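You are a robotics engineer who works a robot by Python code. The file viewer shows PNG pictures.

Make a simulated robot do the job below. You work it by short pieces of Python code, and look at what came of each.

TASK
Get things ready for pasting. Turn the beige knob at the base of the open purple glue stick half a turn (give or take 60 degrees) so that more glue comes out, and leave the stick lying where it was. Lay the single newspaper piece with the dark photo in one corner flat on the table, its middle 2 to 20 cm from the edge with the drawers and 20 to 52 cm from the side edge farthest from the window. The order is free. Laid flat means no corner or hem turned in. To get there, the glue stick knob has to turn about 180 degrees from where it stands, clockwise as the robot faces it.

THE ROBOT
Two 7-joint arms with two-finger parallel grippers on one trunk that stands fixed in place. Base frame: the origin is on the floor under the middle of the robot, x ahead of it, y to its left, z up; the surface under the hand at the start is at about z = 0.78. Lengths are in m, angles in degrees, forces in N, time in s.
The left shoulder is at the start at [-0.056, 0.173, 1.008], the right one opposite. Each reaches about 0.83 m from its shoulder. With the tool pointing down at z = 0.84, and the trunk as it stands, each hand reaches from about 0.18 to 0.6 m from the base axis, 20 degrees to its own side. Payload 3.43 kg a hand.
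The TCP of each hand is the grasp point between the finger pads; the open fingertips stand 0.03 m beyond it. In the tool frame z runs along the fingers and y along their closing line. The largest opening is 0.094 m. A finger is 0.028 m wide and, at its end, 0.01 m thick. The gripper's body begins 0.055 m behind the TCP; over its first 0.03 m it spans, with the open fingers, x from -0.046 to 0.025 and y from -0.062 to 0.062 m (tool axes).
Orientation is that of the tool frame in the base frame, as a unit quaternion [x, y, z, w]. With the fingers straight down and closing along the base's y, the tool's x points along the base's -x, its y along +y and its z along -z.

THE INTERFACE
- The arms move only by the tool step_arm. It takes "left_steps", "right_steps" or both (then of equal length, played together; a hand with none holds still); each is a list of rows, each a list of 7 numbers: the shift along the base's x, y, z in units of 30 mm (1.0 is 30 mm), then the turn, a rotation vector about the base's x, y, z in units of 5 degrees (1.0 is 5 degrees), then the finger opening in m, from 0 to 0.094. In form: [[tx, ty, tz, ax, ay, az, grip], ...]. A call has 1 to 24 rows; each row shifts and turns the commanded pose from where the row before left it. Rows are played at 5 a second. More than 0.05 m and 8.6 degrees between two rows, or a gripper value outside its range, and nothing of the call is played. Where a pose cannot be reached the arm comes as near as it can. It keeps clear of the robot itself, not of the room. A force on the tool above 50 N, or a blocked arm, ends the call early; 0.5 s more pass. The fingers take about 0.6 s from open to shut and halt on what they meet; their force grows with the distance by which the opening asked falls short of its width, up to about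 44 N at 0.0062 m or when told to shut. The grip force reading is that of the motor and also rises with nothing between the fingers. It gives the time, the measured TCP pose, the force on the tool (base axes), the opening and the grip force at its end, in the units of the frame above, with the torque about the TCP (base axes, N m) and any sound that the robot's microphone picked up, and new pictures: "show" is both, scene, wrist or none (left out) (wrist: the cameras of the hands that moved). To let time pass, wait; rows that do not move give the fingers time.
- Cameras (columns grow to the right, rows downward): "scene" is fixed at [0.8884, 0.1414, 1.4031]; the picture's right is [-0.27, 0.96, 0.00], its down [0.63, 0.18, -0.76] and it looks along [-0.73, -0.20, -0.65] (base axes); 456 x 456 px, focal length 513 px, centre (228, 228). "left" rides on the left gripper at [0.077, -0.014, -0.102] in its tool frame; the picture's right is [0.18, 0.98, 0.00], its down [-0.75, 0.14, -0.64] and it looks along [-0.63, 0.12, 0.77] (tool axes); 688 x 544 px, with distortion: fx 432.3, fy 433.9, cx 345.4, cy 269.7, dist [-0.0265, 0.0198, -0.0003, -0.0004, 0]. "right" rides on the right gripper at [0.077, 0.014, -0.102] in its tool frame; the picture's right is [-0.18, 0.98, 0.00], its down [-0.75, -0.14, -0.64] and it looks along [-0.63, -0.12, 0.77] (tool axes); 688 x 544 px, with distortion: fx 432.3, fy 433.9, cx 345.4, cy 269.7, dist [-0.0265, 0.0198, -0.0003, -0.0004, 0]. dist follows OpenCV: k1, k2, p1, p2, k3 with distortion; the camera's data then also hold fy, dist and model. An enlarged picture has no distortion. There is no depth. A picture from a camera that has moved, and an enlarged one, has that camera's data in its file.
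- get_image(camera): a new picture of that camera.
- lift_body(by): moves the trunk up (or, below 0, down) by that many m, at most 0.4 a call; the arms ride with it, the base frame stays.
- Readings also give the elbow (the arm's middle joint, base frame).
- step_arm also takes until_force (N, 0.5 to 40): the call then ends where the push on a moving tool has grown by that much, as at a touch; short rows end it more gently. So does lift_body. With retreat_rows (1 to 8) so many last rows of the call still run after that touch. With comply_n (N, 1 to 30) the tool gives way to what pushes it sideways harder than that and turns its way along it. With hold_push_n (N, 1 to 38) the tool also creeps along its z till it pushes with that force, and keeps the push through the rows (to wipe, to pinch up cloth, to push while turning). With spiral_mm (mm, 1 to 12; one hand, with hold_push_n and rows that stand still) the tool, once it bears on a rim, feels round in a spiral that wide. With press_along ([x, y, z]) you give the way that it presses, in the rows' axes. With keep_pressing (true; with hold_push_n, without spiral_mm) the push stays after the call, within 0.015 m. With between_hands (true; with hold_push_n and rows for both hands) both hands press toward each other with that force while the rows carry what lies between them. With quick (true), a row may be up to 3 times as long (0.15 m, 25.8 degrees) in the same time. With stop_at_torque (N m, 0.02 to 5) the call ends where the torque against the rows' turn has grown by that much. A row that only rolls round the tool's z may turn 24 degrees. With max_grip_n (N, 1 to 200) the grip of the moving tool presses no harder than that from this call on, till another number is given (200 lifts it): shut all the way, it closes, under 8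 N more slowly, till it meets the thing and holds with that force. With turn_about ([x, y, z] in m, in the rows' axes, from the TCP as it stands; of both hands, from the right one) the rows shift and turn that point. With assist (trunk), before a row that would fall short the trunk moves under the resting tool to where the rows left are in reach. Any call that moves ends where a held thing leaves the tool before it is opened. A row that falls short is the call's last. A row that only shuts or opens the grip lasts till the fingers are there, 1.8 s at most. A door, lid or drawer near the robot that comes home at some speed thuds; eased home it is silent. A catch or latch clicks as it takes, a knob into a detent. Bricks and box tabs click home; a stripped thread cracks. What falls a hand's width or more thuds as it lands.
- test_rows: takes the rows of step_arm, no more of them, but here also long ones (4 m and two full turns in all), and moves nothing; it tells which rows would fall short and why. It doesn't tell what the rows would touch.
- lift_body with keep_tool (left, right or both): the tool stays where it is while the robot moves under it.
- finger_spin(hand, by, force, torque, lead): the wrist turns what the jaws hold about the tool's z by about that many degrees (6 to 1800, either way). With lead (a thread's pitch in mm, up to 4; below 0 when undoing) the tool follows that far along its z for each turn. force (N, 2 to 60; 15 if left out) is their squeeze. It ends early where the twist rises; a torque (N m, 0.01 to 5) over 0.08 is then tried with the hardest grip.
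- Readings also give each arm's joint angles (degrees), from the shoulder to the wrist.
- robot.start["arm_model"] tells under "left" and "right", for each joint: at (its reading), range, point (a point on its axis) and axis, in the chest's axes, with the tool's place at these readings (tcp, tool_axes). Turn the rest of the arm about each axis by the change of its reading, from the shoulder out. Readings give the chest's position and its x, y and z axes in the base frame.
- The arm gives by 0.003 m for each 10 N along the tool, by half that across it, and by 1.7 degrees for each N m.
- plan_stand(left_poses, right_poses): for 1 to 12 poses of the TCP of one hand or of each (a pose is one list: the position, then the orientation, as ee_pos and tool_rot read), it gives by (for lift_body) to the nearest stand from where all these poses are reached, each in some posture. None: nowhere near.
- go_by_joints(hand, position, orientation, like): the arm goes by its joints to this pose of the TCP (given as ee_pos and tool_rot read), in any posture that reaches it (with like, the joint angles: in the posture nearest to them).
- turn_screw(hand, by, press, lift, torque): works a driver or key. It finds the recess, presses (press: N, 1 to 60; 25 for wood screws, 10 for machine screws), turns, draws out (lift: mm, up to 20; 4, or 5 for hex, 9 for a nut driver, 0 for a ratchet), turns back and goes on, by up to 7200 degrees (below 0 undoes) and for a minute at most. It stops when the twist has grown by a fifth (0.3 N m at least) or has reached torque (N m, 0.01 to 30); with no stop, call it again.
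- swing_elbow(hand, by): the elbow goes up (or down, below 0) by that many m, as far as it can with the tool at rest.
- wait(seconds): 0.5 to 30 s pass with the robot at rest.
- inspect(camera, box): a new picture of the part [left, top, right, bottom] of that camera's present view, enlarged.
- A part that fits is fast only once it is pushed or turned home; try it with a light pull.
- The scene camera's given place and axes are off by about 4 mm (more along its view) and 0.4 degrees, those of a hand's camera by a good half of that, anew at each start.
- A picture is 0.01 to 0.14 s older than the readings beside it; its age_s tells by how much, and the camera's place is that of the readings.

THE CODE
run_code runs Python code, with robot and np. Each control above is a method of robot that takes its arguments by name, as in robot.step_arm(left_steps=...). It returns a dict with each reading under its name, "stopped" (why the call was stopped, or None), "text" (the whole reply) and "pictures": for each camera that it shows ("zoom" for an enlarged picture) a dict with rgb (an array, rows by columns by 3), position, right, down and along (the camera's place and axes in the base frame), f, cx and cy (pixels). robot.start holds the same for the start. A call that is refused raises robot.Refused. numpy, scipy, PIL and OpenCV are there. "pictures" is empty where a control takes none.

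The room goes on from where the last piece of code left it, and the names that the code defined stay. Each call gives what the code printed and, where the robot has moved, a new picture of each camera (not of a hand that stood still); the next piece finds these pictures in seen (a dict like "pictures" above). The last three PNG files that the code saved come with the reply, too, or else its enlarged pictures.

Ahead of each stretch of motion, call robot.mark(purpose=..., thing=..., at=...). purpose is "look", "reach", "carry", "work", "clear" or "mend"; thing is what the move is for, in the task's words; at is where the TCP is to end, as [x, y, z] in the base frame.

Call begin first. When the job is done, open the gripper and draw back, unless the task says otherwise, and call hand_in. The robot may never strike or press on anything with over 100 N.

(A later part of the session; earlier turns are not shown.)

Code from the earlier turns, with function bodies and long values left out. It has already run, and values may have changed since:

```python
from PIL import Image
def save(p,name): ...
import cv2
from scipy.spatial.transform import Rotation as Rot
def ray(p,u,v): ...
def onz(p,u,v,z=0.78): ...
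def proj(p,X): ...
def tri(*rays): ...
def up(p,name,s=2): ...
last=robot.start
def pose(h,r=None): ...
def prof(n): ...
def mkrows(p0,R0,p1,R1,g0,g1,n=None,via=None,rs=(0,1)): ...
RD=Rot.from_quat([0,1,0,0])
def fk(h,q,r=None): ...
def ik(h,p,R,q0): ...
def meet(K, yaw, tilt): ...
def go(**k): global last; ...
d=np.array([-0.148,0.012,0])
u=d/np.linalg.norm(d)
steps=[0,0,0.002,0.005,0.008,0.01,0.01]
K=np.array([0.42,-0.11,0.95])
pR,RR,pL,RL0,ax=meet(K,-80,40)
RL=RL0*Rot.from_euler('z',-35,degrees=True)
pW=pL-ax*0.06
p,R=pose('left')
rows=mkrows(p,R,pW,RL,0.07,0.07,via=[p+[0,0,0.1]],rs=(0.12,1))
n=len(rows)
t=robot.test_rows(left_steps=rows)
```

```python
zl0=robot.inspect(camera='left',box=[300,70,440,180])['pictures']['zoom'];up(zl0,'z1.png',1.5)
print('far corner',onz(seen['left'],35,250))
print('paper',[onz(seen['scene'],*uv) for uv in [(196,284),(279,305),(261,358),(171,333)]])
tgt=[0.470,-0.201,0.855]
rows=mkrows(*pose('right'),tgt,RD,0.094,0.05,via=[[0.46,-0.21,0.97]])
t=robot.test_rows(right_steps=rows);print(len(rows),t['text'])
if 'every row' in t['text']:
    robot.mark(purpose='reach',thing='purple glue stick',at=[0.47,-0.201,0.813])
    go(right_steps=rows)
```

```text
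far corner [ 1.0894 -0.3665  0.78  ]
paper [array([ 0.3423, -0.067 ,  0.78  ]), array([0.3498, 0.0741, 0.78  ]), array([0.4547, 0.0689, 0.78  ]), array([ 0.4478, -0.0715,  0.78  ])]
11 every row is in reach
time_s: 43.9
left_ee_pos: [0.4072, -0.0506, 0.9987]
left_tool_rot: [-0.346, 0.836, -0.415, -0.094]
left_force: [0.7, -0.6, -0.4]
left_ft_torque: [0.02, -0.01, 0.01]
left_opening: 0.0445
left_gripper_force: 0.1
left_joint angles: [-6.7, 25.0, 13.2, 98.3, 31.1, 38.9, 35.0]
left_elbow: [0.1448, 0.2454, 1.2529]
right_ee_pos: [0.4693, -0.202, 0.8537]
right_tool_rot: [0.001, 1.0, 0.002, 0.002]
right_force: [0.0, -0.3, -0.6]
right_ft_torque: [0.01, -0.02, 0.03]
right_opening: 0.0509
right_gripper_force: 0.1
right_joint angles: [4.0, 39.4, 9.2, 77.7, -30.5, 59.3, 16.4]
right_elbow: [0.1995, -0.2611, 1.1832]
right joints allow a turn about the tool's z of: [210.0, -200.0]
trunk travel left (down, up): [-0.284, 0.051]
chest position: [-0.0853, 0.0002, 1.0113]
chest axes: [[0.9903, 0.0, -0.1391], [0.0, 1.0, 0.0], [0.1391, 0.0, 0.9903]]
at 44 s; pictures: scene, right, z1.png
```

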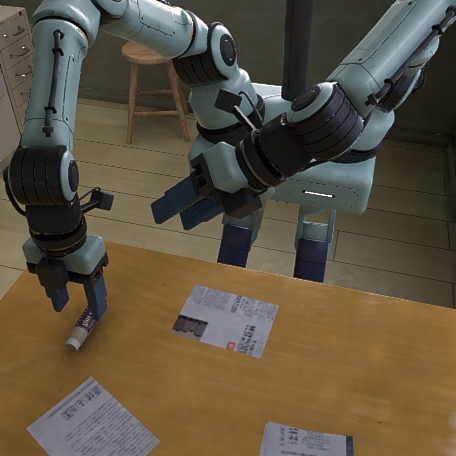

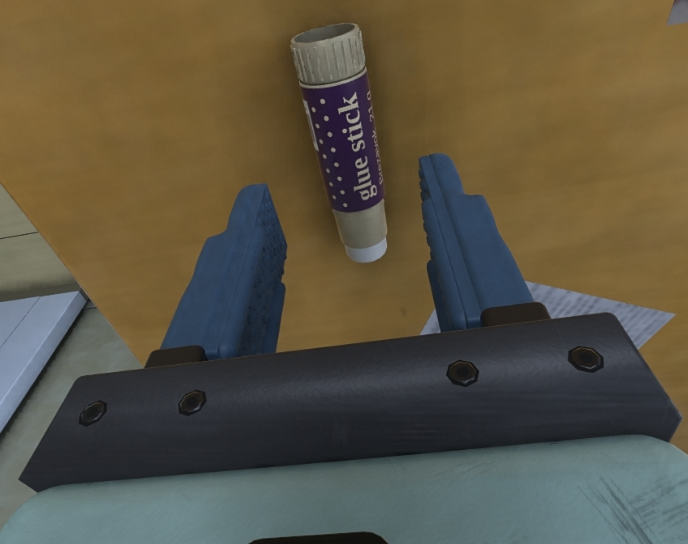

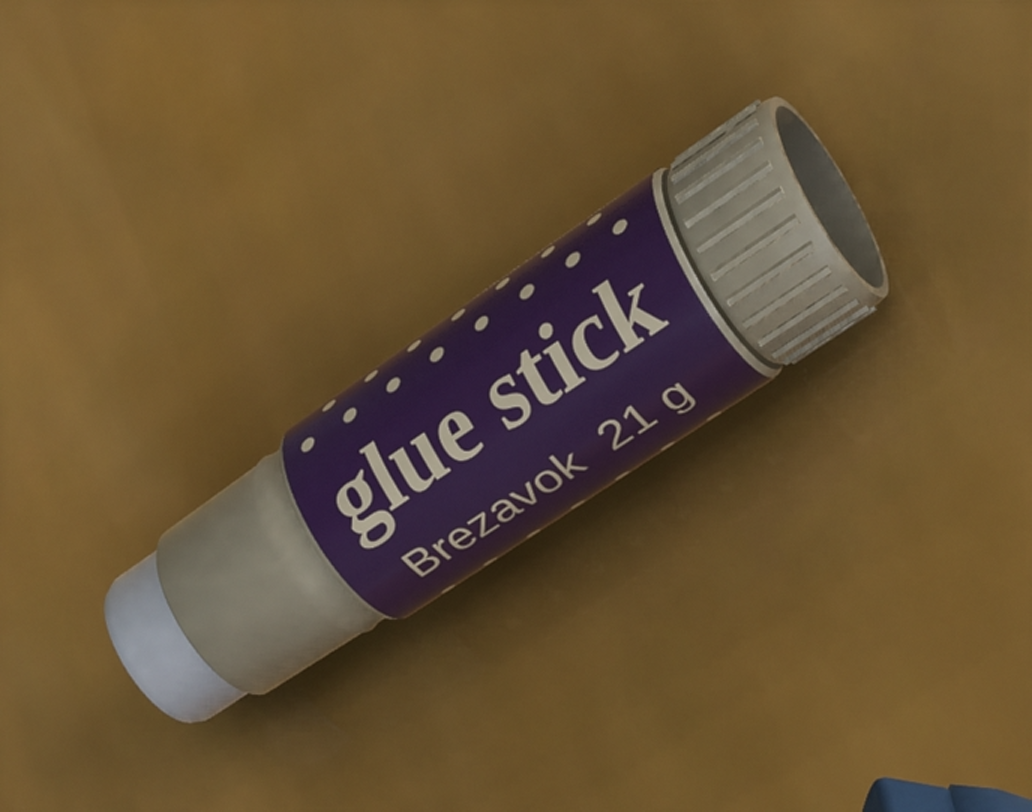

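```python
z=robot.inspect(camera='right',box=[180,10,510,271])['pictures']['zoom']
def circ(c,a,r,n=48):
    a=np.array(a,float);a/=np.linalg.norm(a);e=np.cross(a,[0.1,0.2,1]);e/=np.linalg.norm(e);f=np.cross(a,e)
    t=np.linspace(0,2*np.pi,n);return np.array(c)+r*(np.outer(np.cos(t),e)+np.outer(np.sin(t),f))
def overlay(p,c,a,name,s=1.5,secs=((0,0.012),(0.0135,0.012),(0.065,0.012),(0.086,0.011),(0.096,0.0098))):
    im=cv2.resize(p['rgb'].astype(np.uint8),None,fx=s,fy=s,interpolation=cv2.INTER_CUBIC)
    for d,r in secs:
        for X in circ(np.array(c)+np.array(a)*d,a,r):
            cv2.circle(im,tuple(int(round(v)) for v in proj(p,X)*s),1,(0,255,0),-1)
    Image.fromarray(im).save(name)
k0=onz(seen['right'],325,34,0.7922);k1=onz(seen['right'],367,250,0.7922);print(k0,k1)
a0=(k1-k0)/np.linalg.norm(k1-k0)
overlay(z,k0,a0,'z1.png')
```

```text
[ 0.424  -0.1996  0.7922] [ 0.518  -0.1999  0.7922]
at 47 s; pictures: z1.png
```

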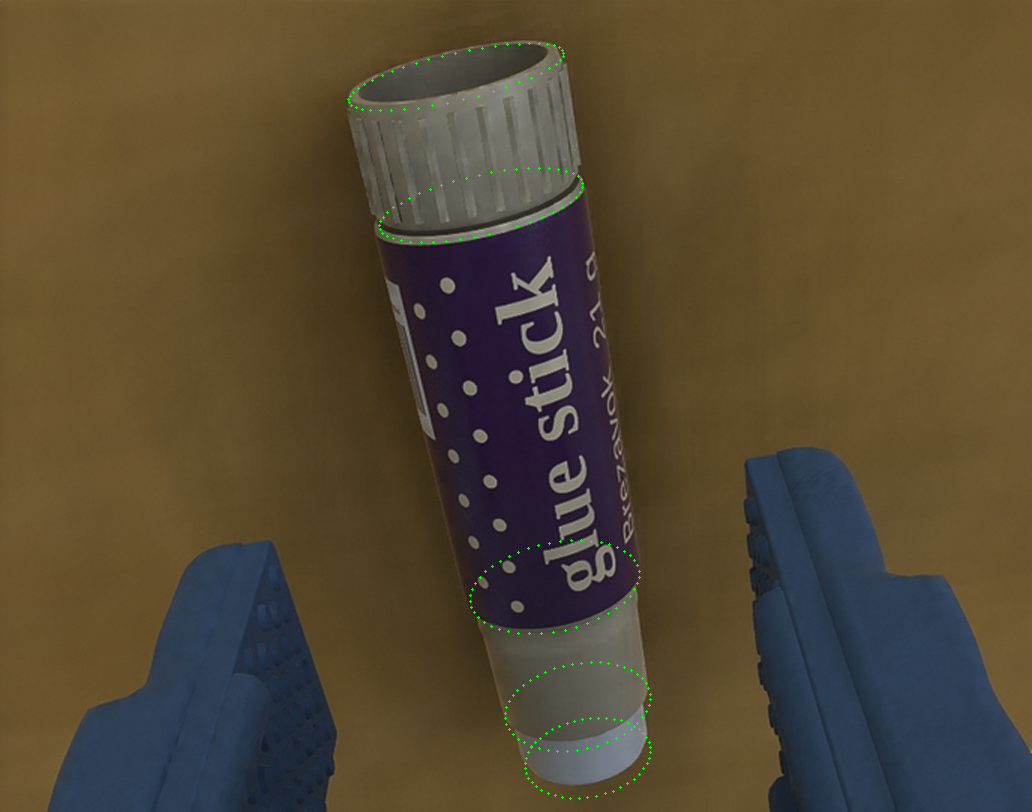

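```python
G=np.array([0.469,-0.200,0.8128])
go(right_steps=mkrows(*pose('right'),G,RD,0.05,0.04,n=5)+[[0,0,0,0,0,0,0.0]],max_grip_n=20)
Gp,GR=pose('right')
```

```text
time_s: 49.2
left_ee_pos: [0.4072, -0.0507, 0.9987]
left_tool_rot: [-0.346, 0.836, -0.415, -0.094]
left_force: [-1.1, 0.6, -1.4]
left_ft_torque: [0.0, 0.03, 0.0]
left_opening: 0.0445
left_gripper_force: 0.0
left_joint angles: [-6.7, 25.0, 13.2, 98.3, 31.1, 38.9, 35.0]
left_elbow: [0.1448, 0.2454, 1.2529]
right_ee_pos: [0.4702, -0.1989, 0.8136]
right_tool_rot: [0.001, 1.0, -0.002, -0.001]
right_force: [0.3, -0.1, -0.3]
right_ft_torque: [-0.01, -0.02, 0.02]
right_opening: 0.0239
right_gripper_force: 16.9
right_joint angles: [4.1, 43.4, 7.7, 78.1, -31.8, 55.1, 17.6]
right_elbow: [0.2168, -0.2573, 1.163]
right joints allow a turn about the tool's z of: [210.0, -200.0]
trunk travel left (down, up): [-0.284, 0.051]
chest position: [-0.0853, 0.0002, 1.0113]
chest axes: [[0.9903, 0.0, -0.1391], [0.0, 1.0, 0.0], [0.1391, 0.0, 0.9903]]
at 49 s; pictures: scene, right
```

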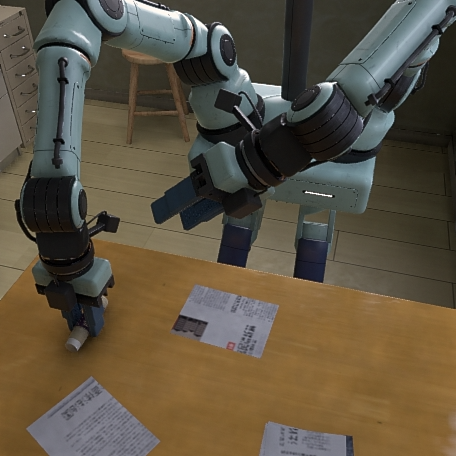

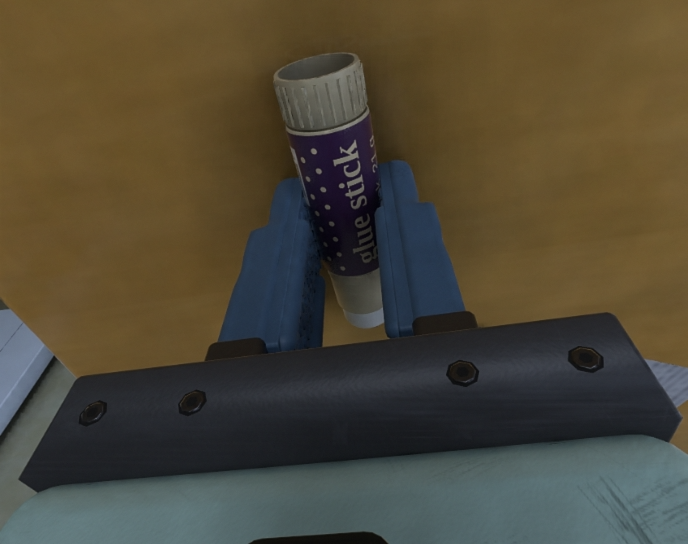

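```python
kk=onz(seen['right'],316,67,0.7922);print('knob end',kk,GR.inv().apply(kk-Gp))
grip_img=seen['right']
def handpts(h,op):
    P=[]
    for x in np.linspace(-0.046,0.03,5):
        for y in np.linspace(-0.065,0.065,7):
            for z in (-0.055,-0.085,-0.11): P.append((x,y,z))
    s=0.014 if h=='right' else -0.014
    for dx in (-0.02,0.025):
        for dy in (-0.022,0.022):
            for dz in (-0.03,0.015): P.append((0.077+dx,s+dy,-0.102+dz))
    for x in (-0.014,0.014):
        for y in (-op/2-0.015,-op/2,op/2,op/2+0.015):
            for z in np.linspace(-0.05,0.03,5): P.append((x,y,z))
    return np.array(P)
def play(p,R,rows):
    out=[]
    for r in rows:
        p=p+np.array(r[:3])*0.03;R=Rot.from_rotvec(np.radians(np.array(r[3:6])*5))*R;out.append((p,R))
    return out
from scipy.spatial.distance import cdist
def clear(pl,Rl,pr,Rr,ol=0.045,orr=0.024):
    return cdist(Rl.apply(handpts('left',ol))+pl,Rr.apply(handpts('right',orr))+pr).min()
p,R=pose('right')
rows=mkrows(p,R,pR,RR,0,0,via=[p+[0,0,0.07]],rs=(0.08,1))
print(len(rows),[round(clear(*pose('left'),*q),3) for q in play(p,R,rows)])
print('tip z',[round((q[0]+q[1].apply([-0.048,0,0.033]))[2],3) for q in play(p,R,rows)])
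t=robot.test_rows(right_steps=rows);print(t['text'])
if 'every row' in t['text'] and min(clear(*pose('left'),*q) for q in play(p,R,rows))>0.025:
    robot.mark(purpose='carry',thing='purple glue stick',at=pR.tolist())
    go(right_steps=rows,show='both')
```

```text
knob end [ 0.4258 -0.1989  0.7922] [ 0.0443 -0.      0.0215]
18 [np.float64(0.085), np.float64(0.083), np.float64(0.079), np.float64(0.074), np.float64(0.069), np.float64(0.064), np.float64(0.055), np.float64(0.049), np.float64(0.037), np.float64(0.031), np.float64(0.035), np.float64(0.043), np.float64(0.053), np.float64(0.061), np.float64(0.067), np.float64(0.07), np.float64(0.072), np.float64(0.073)]
tip z [np.float64(0.782), np.float64(0.785), np.float64(0.791), np.float64(0.796), np.float64(0.803), np.float64(0.81), np.float64(0.818), np.float64(0.825), np.float64(0.833), np.float64(0.841), np.float64(0.848), np.float64(0.856), np.float64(0.862), np.float64(0.868), np.float64(0.873), np.float64(0.877), np.float64(0.879), np.float64(0.88)]
every row is in reach
time_s: 57.4
left_ee_pos: [0.4072, -0.0507, 0.9987]
left_tool_rot: [-0.346, 0.836, -0.415, -0.094]
left_force: [0.0, 0.0, 0.5]
left_ft_torque: [-0.03, -0.03, -0.01]
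left_opening: 0.0445
left_gripper_force: 0.1
left_joint angles: [-6.7, 25.0, 13.2, 98.3, 31.1, 38.9, 34.9]
left_elbow: [0.1448, 0.2454, 1.2529]
right_ee_pos: [0.4282, -0.1597, 0.9361]
right_tool_rot: [0.602, 0.72, 0.222, -0.264]
right_force: [-0.1, 0.3, -1.3]
right_ft_torque: [-0.01, 0.03, 0.0]
right_opening: 0.0238
right_gripper_force: 16.3
right_joint angles: [14.2, 32.6, 11.7, 78.0, 13.8, 72.3, 68.3]
right_elbow: [0.1711, -0.2979, 1.1992]
right joints allow a turn about the tool's z of: [110.0, -290.0]
trunk travel left (down, up): [-0.284, 0.051]
chest position: [-0.0852, 0.0002, 1.0114]
chest axes: [[0.9903, 0.0, -0.139], [0.0, 1.0, 0.0], [0.139, 0.0, 0.9903]]
at 58 s; pictures: scene, right
```

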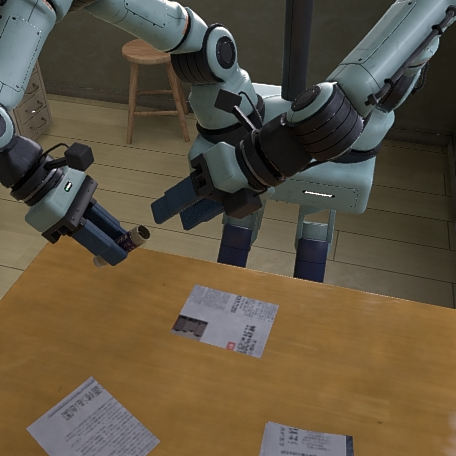

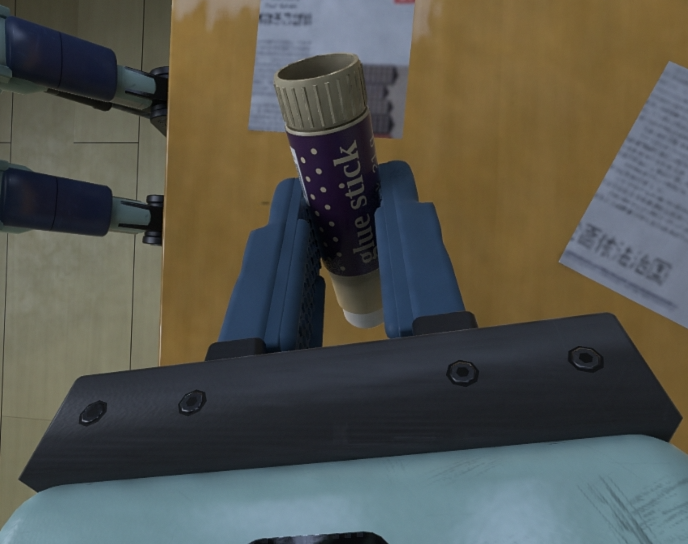

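```python
pr,Rr=pose('right')
Kt=np.array([0.0443,0,0.0215])
Kw=pr+Rr.apply(Kt);aw=Rr.apply([-1,0,0]);print(Kw,aw)
L=robot.get_image(camera='left')['pictures']['left'];u,v=proj(L,Kw);print(u,v)
za=robot.inspect(camera='left',box=[int(u-90),max(0,int(v-85)),int(u+90),max(0,int(v-85))+142])['pictures']['zoom']
zb=robot.inspect(camera='right',box=[230,35,420,185])['pictures']['zoom']
zc=robot.inspect(camera='scene',box=[85,205,161,281])['pictures']['zoom']
secs=((0,0.012),(0.0135,0.012),(0.064,0.012))
overlay(za,Kw,aw,'z1.png',secs=secs);overlay(zb,Kw,aw,'z2.png',secs=secs);overlay(zc,Kw,aw,'z3.png',s=2,secs=secs)
tip0=robot.inspect(camera='right',box=[300,250,415,341])['pictures']['zoom']
```

```text
[ 0.4198 -0.1128  0.9484] [ 0.1356 -0.7498 -0.6476]
340.2134648867284 136.7068396147708
at 64 s; pictures: z1.png, z2.png, z3.png
```

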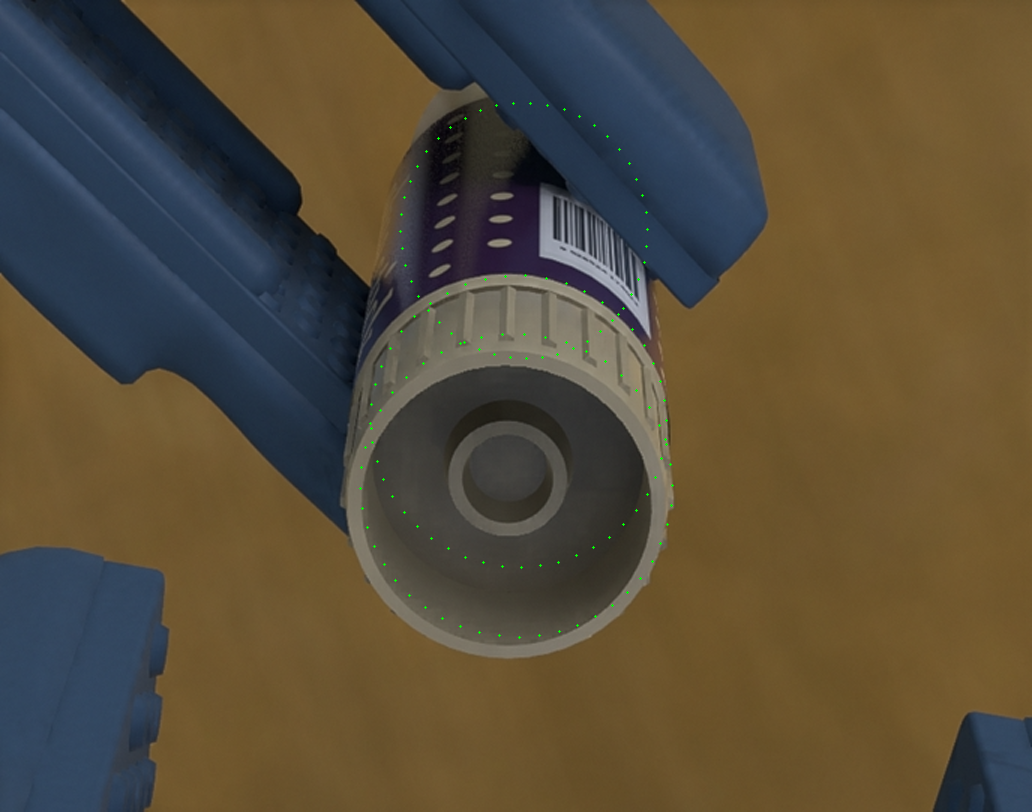

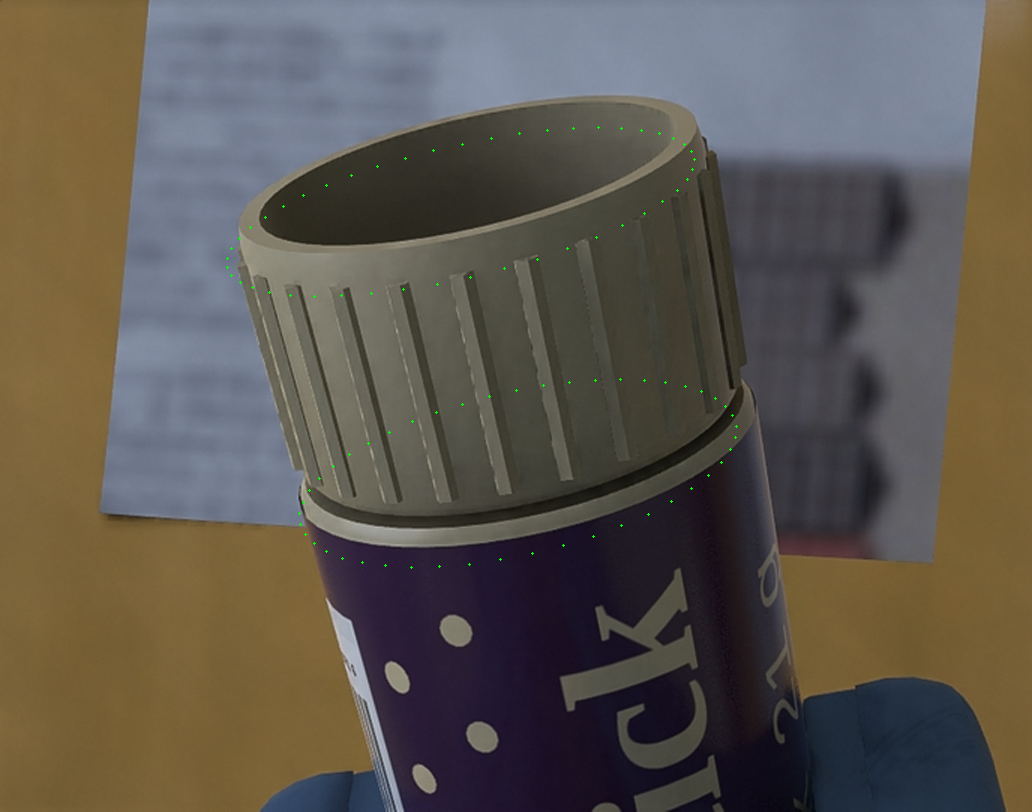

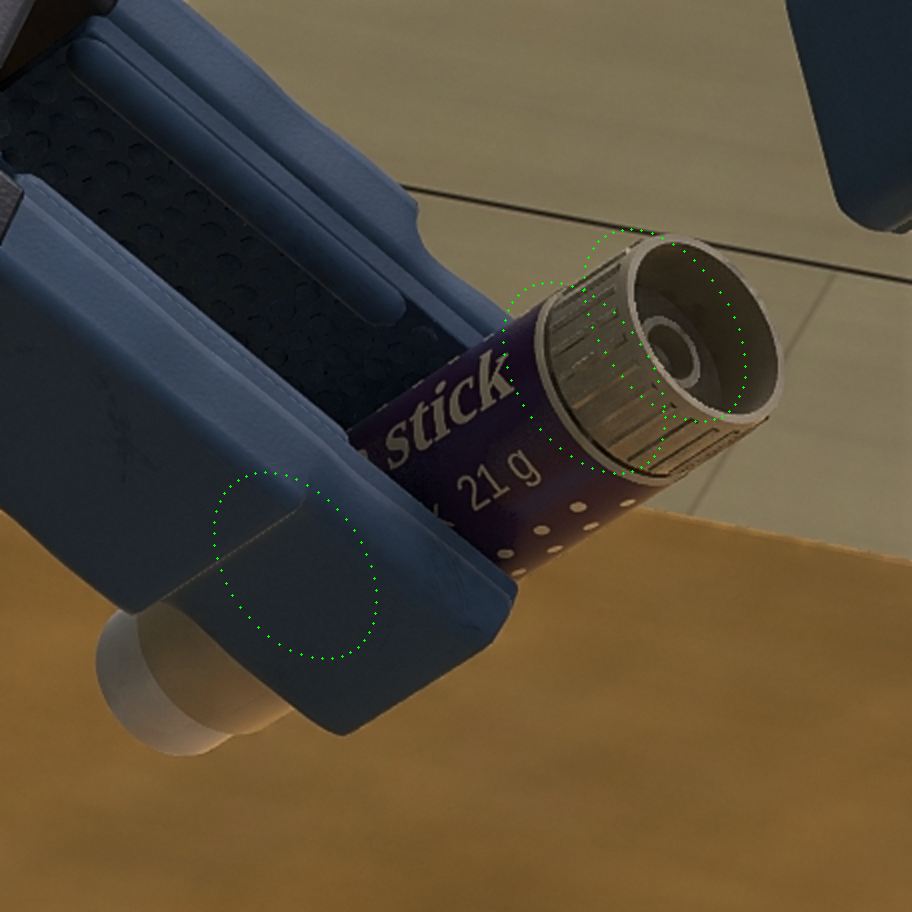

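```python
rr=robot.get_image(camera='right')
print(rr.keys())
pl,Rl=pose('left')
print('cam in tool R grip',GR.inv().apply(grip_img['position']-Gp),GR.inv().apply(grip_img['along']))
print('cam in tool R now',Rr.inv().apply(zb['position']-pr),Rr.inv().apply(zb['along']))
print('cam in tool L now',Rl.inv().apply(za['position']-pl),Rl.inv().apply(za['along']))
ra=ray(za,507/1.5,504/1.5);rb=ray(zb,468/1.5,175/1.5);rc=ray(zc,704/2,329/2)
X,e=tri(ra,rb);print(X,e,'in R tool',Rr.inv().apply(X-pr),'in L tool',Rl.inv().apply(X-pl))
print(tri(ra,rb,rc))
print('Kw in L',Rl.inv().apply(Kw-pl))
print('dia',(667-347)/1.5/za['f']*((X-za['position'])@za['along']))
```

```text
dict_keys(['stopped', 'text', 'taken', 'pictures'])
cam in tool R grip [ 0.0749  0.0139 -0.1024] [-0.6303 -0.1198  0.7671]
cam in tool R now [ 0.0764  0.0148 -0.1024] [-0.6309 -0.1197  0.7666]
cam in tool L now [ 0.0751 -0.0146 -0.1022] [-0.6289  0.1194  0.7682]
[ 0.4204 -0.1117  0.9494] [2.453432150646125e-05, 2.4534321506377347e-05] in R tool [0.0457 0.0008 0.0213] in L tool [-0.0012 -0.003   0.0794]
(array([ 0.4199, -0.1104,  0.9488]), [0.0015079086761121152, 0.0009958982836031198, 0.0021559895877361766])
Kw in L [-0.0006 -0.0024  0.0808]
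dia 0.024558690829562937
at 68 s; pictures: none, as the robot has not moved
```

```python
zl_=Rl.apply([0,0,1]);print('misalign deg',np.degrees(np.arccos(zl_@aw)))
R1=Rot.from_rotvec(np.cross(zl_,aw))*Rl
Xl=pl+Rl.apply([0.0002,-0.0025,0.0795])
p1=Xl-aw*0.020
print('clearance over the turn',[round(float(clear(p1,R1*Rot.from_euler('z',a,degrees=True),pr,Rr,0.024)),3) for a in range(0,181,20)])
robot.mark(purpose='reach',thing='beige knob of the glue stick',at=p1.tolist())
go(left_steps=mkrows(pl,Rl,p1,R1,0.045,0.036,n=6)+[[0,0,0,0,0,0,0.036]])
za=robot.inspect(camera='left',box=[250,120,470,294])['pictures']['zoom']
zb=robot.inspect(camera='right',box=[190,0,450,205])['pictures']['zoom']
zc=robot.inspect(camera='scene',box=[90,190,190,290])['pictures']['zoom']
up(za,'z1.png',1.5);up(zb,'z2.png',1.5);up(zc,'z3.png',2)
```

```text
misalign deg 0.8399797841915284
clearance over the turn [0.022, 0.022, 0.022, 0.023, 0.022, 0.022, 0.022, 0.022, 0.022, 0.022]
time_s: 69.3
left_ee_pos: [0.4182, -0.097, 0.9645]
left_tool_rot: [-0.348, 0.838, -0.41, -0.089]
left_force: [-0.7, -0.8, 0.4]
left_ft_torque: [-0.04, 0.01, 0.01]
left_opening: 0.0355
left_gripper_force: 0.1
left_joint angles: [-10.9, 32.6, 13.1, 95.8, 30.4, 31.8, 36.2]
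left_elbow: [0.177, 0.2194, 1.2329]
right_ee_pos: [0.4283, -0.1597, 0.9362]
right_tool_rot: [0.602, 0.72, 0.222, -0.264]
right_force: [0.0, 0.5, -0.4]
right_ft_torque: [0.01, 0.03, 0.0]
right_opening: 0.0238
right_gripper_force: 17.1
right_joint angles: [14.2, 32.5, 11.7, 78.0, 13.8, 72.3, 68.3]
right_elbow: [0.1741, -0.3013, 1.2031]
left joints allow a turn about the tool's z of: [280.0, -150.0]
trunk travel left (down, up): [-0.284, 0.051]
chest position: [-0.0851, 0.0002, 1.0114]
chest axes: [[0.9903, 0.0, -0.1391], [0.0, 1.0, 0.0], [0.1391, 0.0, 0.9903]]
at 70 s; pictures: scene, left, z1.png, z2.png, z3.png
```

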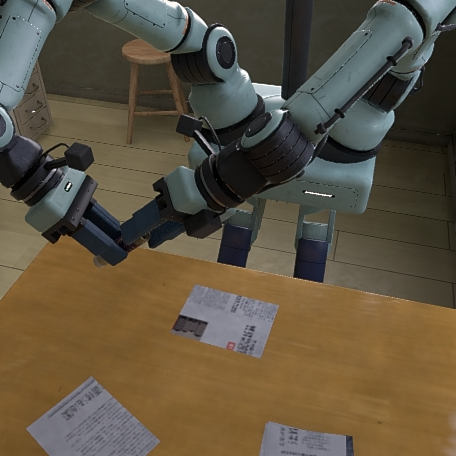

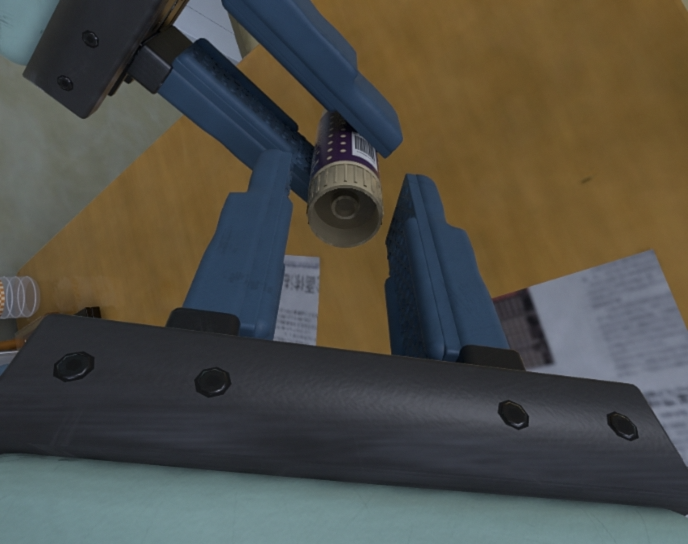

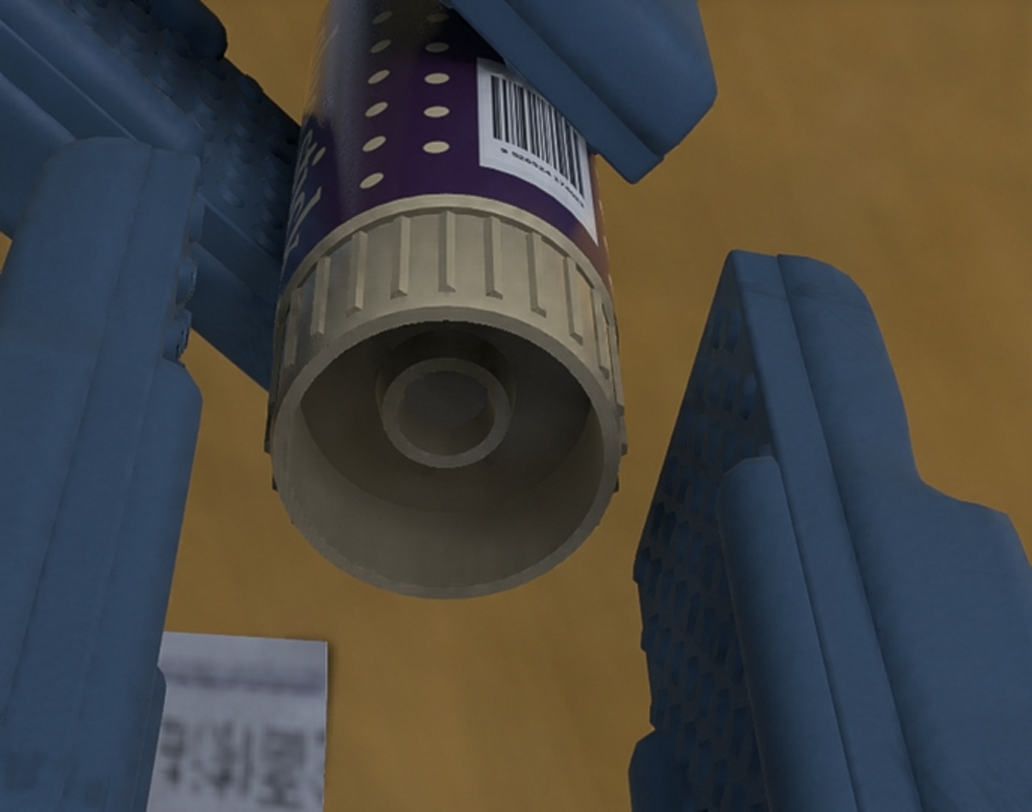

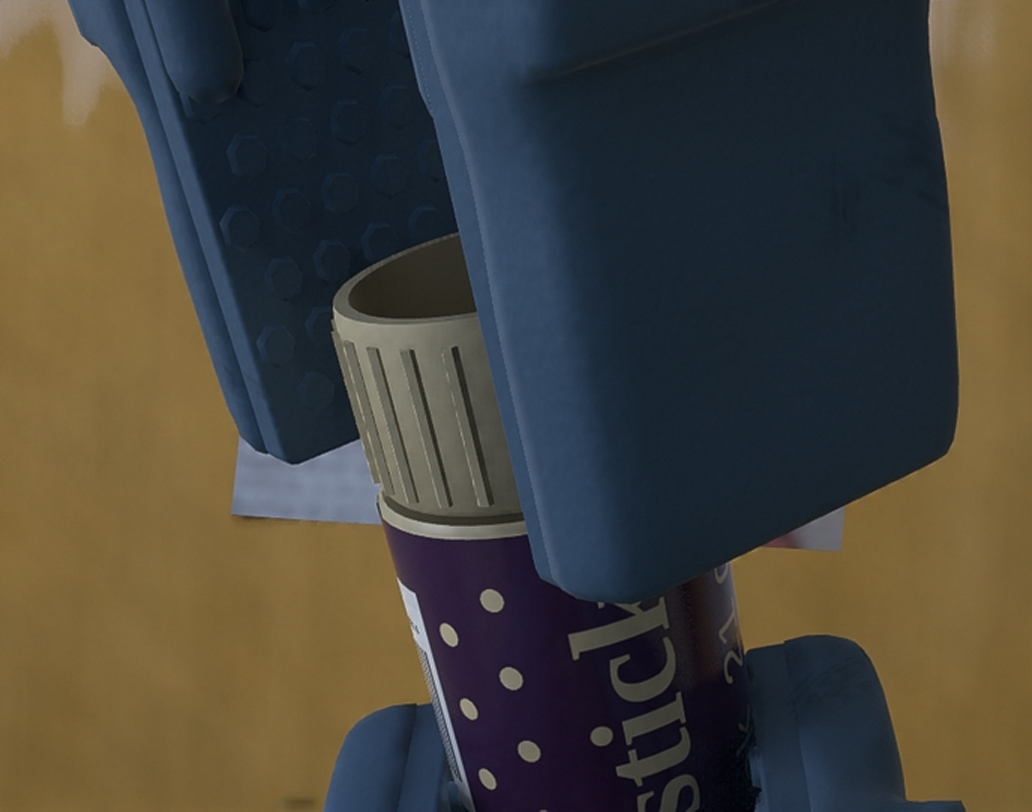

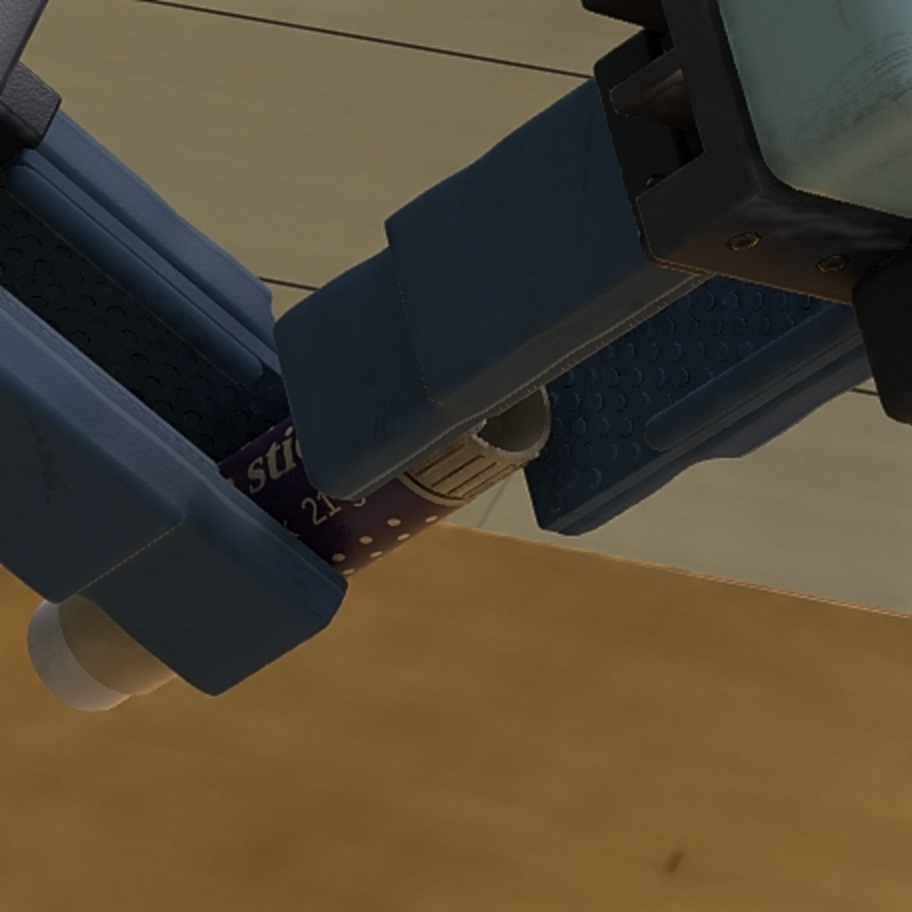

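```python
pl,Rl=pose('left');pr,Rr=pose('right')
A,e1=tri(ray(za,200/1.5,156/1.5),ray(zb,538/1.5,576/1.5))
B,e2=tri(ray(za,731/1.5,250/1.5),ray(zb,293/1.5,463/1.5))
X2,e3=tri(ray(za,446/1.5,450/1.5),rb)
for n_,P,e in (('A',A,e1),('B',B,e2),('knob',X2,e3)): print(n_,Rl.inv().apply(P-pl),e)
o,d=ray(za,634/1.5,578/1.5);ol=Rl.inv().apply(o-pl);dl_=Rl.inv().apply(d);zB=Rl.inv().apply(B-pl)[2]
print('far corner',ol+dl_*(zB-ol[2])/dl_[2],'cam',ol)
print('axis in L',Rl.inv().apply(Rr.apply([-1,0,0])))
```

```text
A [ 0.0126 -0.019   0.0326] [6.366344334980007e-05, 6.366344334976068e-05]
B [0.0114 0.0201 0.0342] [0.0004050722821975422, 0.0004050722821975768]
knob [-0.0005  0.0012  0.0209] [0.00010043034294261539, 0.00010043034294262742]
far corner [-0.0185  0.0204  0.0342] cam [ 0.0768 -0.0129 -0.1007]
axis in L [0.0007 0.0002 1.    ]
at 70 s; pictures: none, as the robot has not moved
```

```python
dv=Rl.apply([0.0018,0.0005,-0.003])
robot.mark(purpose='reach',thing='beige knob of the glue stick',at=(pl+dv).tolist())
go(left_steps=[list(dv/0.03)+[0,0,0,0.032],[0,0,0,0,0,0,0.029],[0,0,0,0,0,0,0.0],[0,0,0,0,0,0,0.0],[0,0,0,0,0,0,0.0]],max_grip_n=14)
za=robot.inspect(camera='left',box=[250,120,470,294])['pictures']['zoom']
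zb=robot.inspect(camera='right',box=[190,0,450,205])['pictures']['zoom']
zc=robot.inspect(camera='scene',box=[90,190,190,290])['pictures']['zoom']
up(za,'z1.png',1.5);up(zb,'z2.png',1.5);up(zc,'z3.png',2)
za_0,zb_0,zc_0=za,zb,zc
```

```text
time_s: 72.6
left_ee_pos: [0.4145, -0.0952, 0.966]
left_tool_rot: [-0.349, 0.838, -0.411, -0.089]
left_force: [0.3, 1.1, -0.2]
left_mean force: [-0.26, 0.16, 0.02]
left_ft_torque: [-0.01, 0.01, 0.03]
left_opening: 0.0239
left_gripper_force: 11.4
left_joint angles: [-10.9, 31.9, 13.1, 96.5, 30.5, 31.8, 36.3]
left_elbow: [0.1727, 0.2181, 1.2341]
right_ee_pos: [0.4283, -0.1596, 0.9363]
right_tool_rot: [0.603, 0.72, 0.222, -0.264]
right_force: [1.0, -0.7, 0.0]
right_mean force: [0.24, -0.13, -0.37]
right_ft_torque: [0.03, 0.0, -0.02]
right_opening: 0.0238
right_gripper_force: 16.9
right_joint angles: [14.2, 32.5, 11.7, 78.0, 13.8, 72.3, 68.3]
right_elbow: [0.1741, -0.3013, 1.2031]
left joints allow a turn about the tool's z of: [280.0, -150.0]
trunk travel left (down, up): [-0.284, 0.051]
chest position: [-0.0852, 0.0002, 1.0114]
chest axes: [[0.9903, 0.0, -0.1391], [0.0, 1.0, 0.0], [0.1391, 0.0, 0.9903]]
at 73 s; pictures: scene, left, z1.png, z2.png, z3.png
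```

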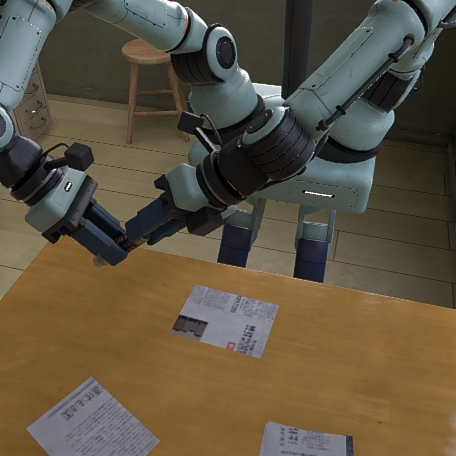

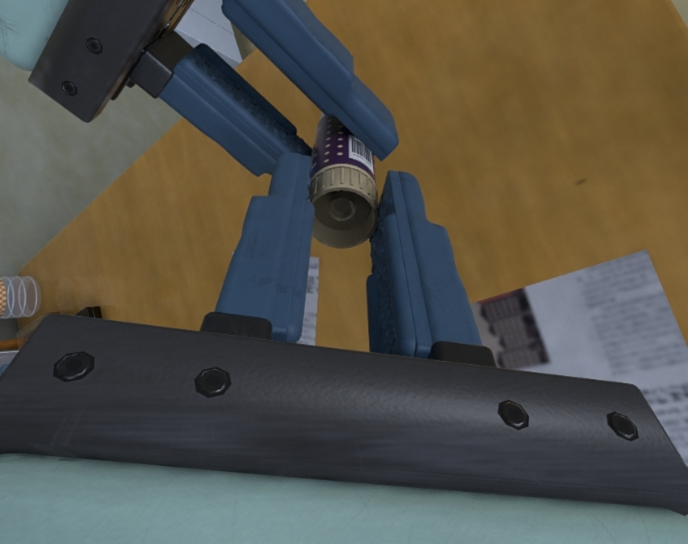

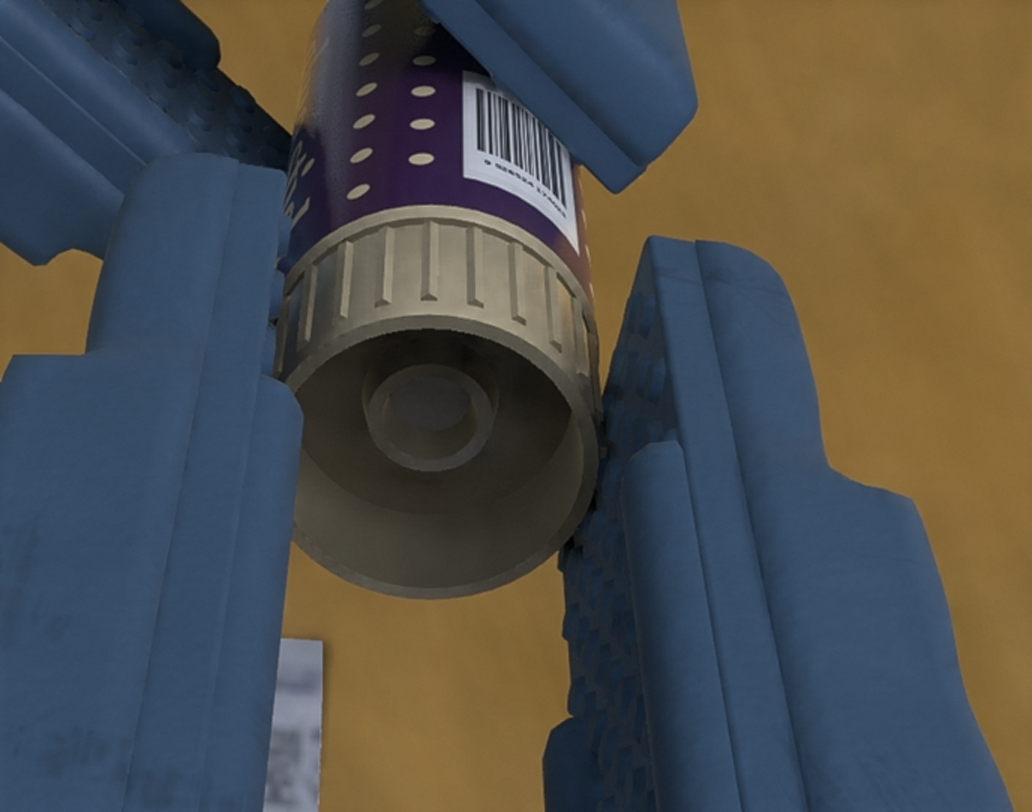

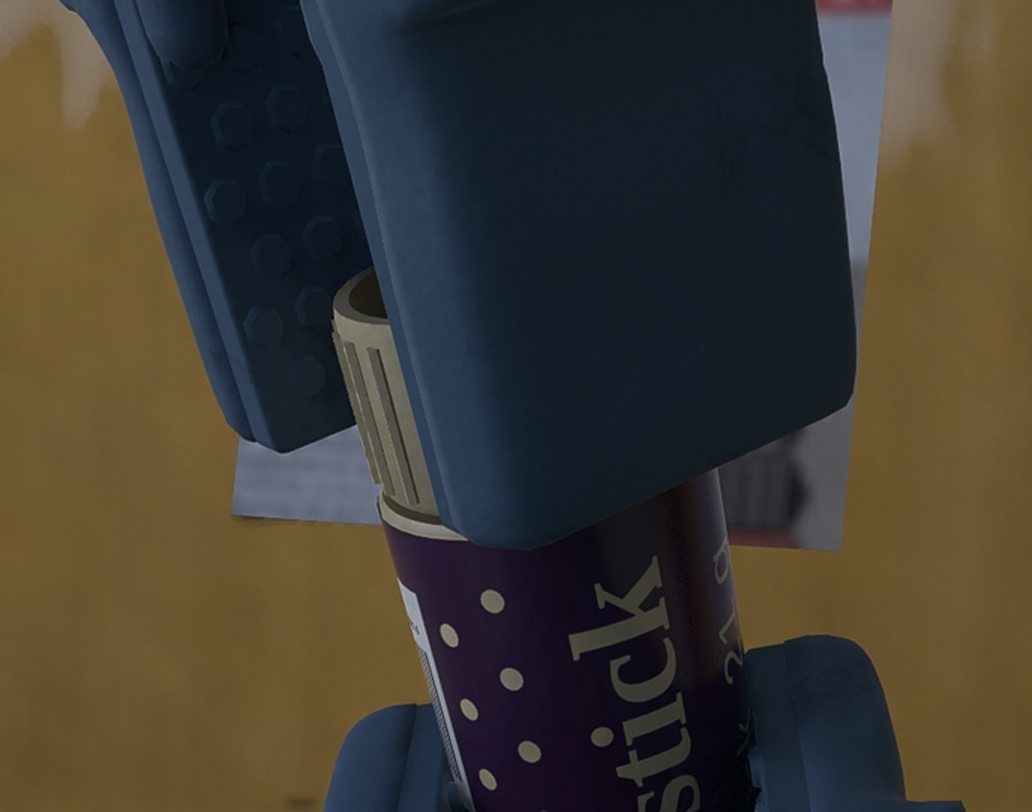

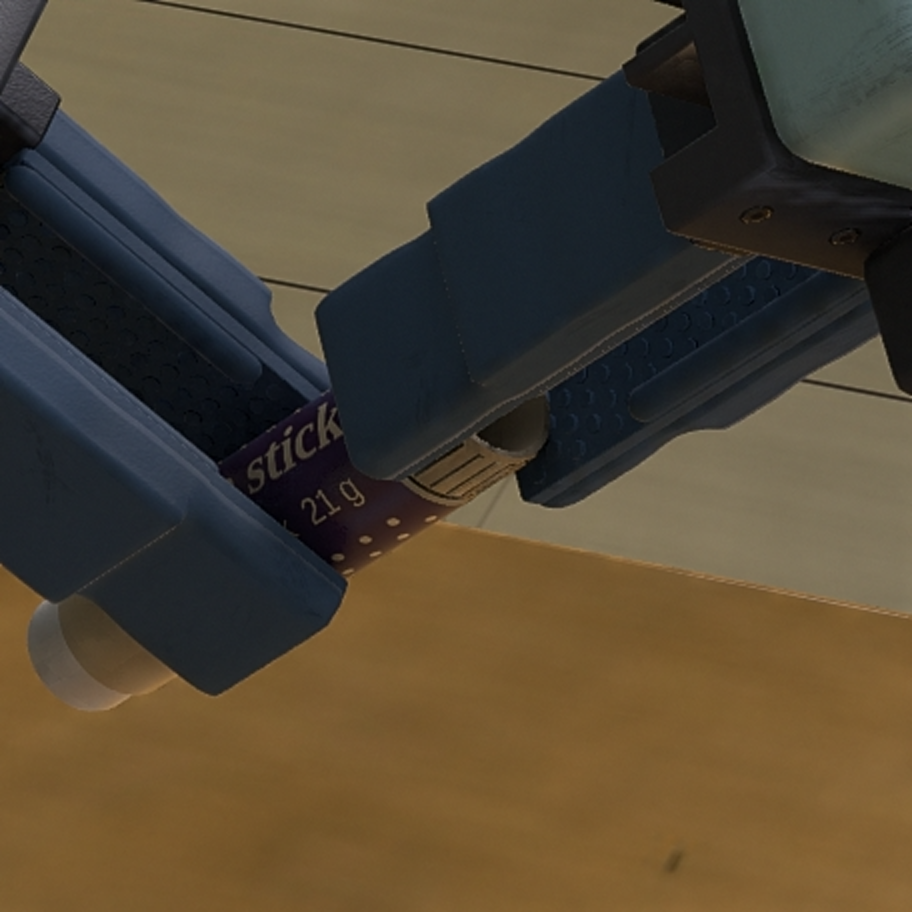

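```python
pl0,Rl0=pose('left');zax=Rl0.apply([0,0,1])
def roll(angs): return [[0,0,0]+list(zax*a/5)+[0.0] for a in angs]
print(robot.test_rows(left_steps=roll([15]*12))['text'])
robot.mark(purpose='work',thing='beige knob of the glue stick',at=pl0.tolist())
go(left_steps=roll([4,8,11,12,11,6.5]),stop_at_torque=0.4)
def looks():
    global za,zb,zc,tip
    za=robot.inspect(camera='left',box=[250,120,470,294])['pictures']['zoom']
    zb=robot.inspect(camera='right',box=[190,0,450,205])['pictures']['zoom']
    tip=robot.inspect(camera='right',box=[300,250,415,341])['pictures']['zoom']
    up(za,'z1.png',1.5);up(zb,'z2.png',1.5)
    Image.fromarray(np.hstack([tip0['rgb'][:,120:600],tip['rgb'][:,120:600]]).astype(np.uint8)).save('z3.png')
looks()
print('turned',np.degrees((Rl0.inv()*pose('left')[1]).as_rotvec()))
```

```text
every row is in reach
time_s: 74.7
left_ee_pos: [0.4146, -0.094, 0.965]
left_tool_rot: [0.056, 0.906, -0.407, 0.102]
left_force: [-1.1, 1.1, 0.9]
left_ft_torque: [-0.1, 0.06, -0.02]
left_opening: 0.0239
left_gripper_force: 12.0
left_joint angles: [-1.9, 33.6, 25.6, 96.7, 17.4, 29.3, -6.2]
left_elbow: [0.1815, 0.2387, 1.2212]
right_ee_pos: [0.4283, -0.1597, 0.9366]
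right_tool_rot: [0.603, 0.72, 0.222, -0.262]
right_force: [1.5, -0.8, 0.7]
right_ft_torque: [0.16, 0.02, -0.04]
right_opening: 0.0238
right_gripper_force: 16.9
right_joint angles: [14.1, 32.4, 11.7, 78.1, 13.8, 72.1, 68.4]
right_elbow: [0.1729, -0.299, 1.2018]
left joints allow a turn about the tool's z of: [230.0, -210.0]
trunk travel left (down, up): [-0.284, 0.051]
chest position: [-0.0852, 0.0002, 1.0114]
chest axes: [[0.9903, 0.0, -0.1391], [0.0, 1.0, 0.0], [0.1391, 0.0, 0.9903]]
turned [-0.0814 -0.1247 52.3438]
at 76 s; pictures: scene, left, z1.png, z2.png, z3.png
```

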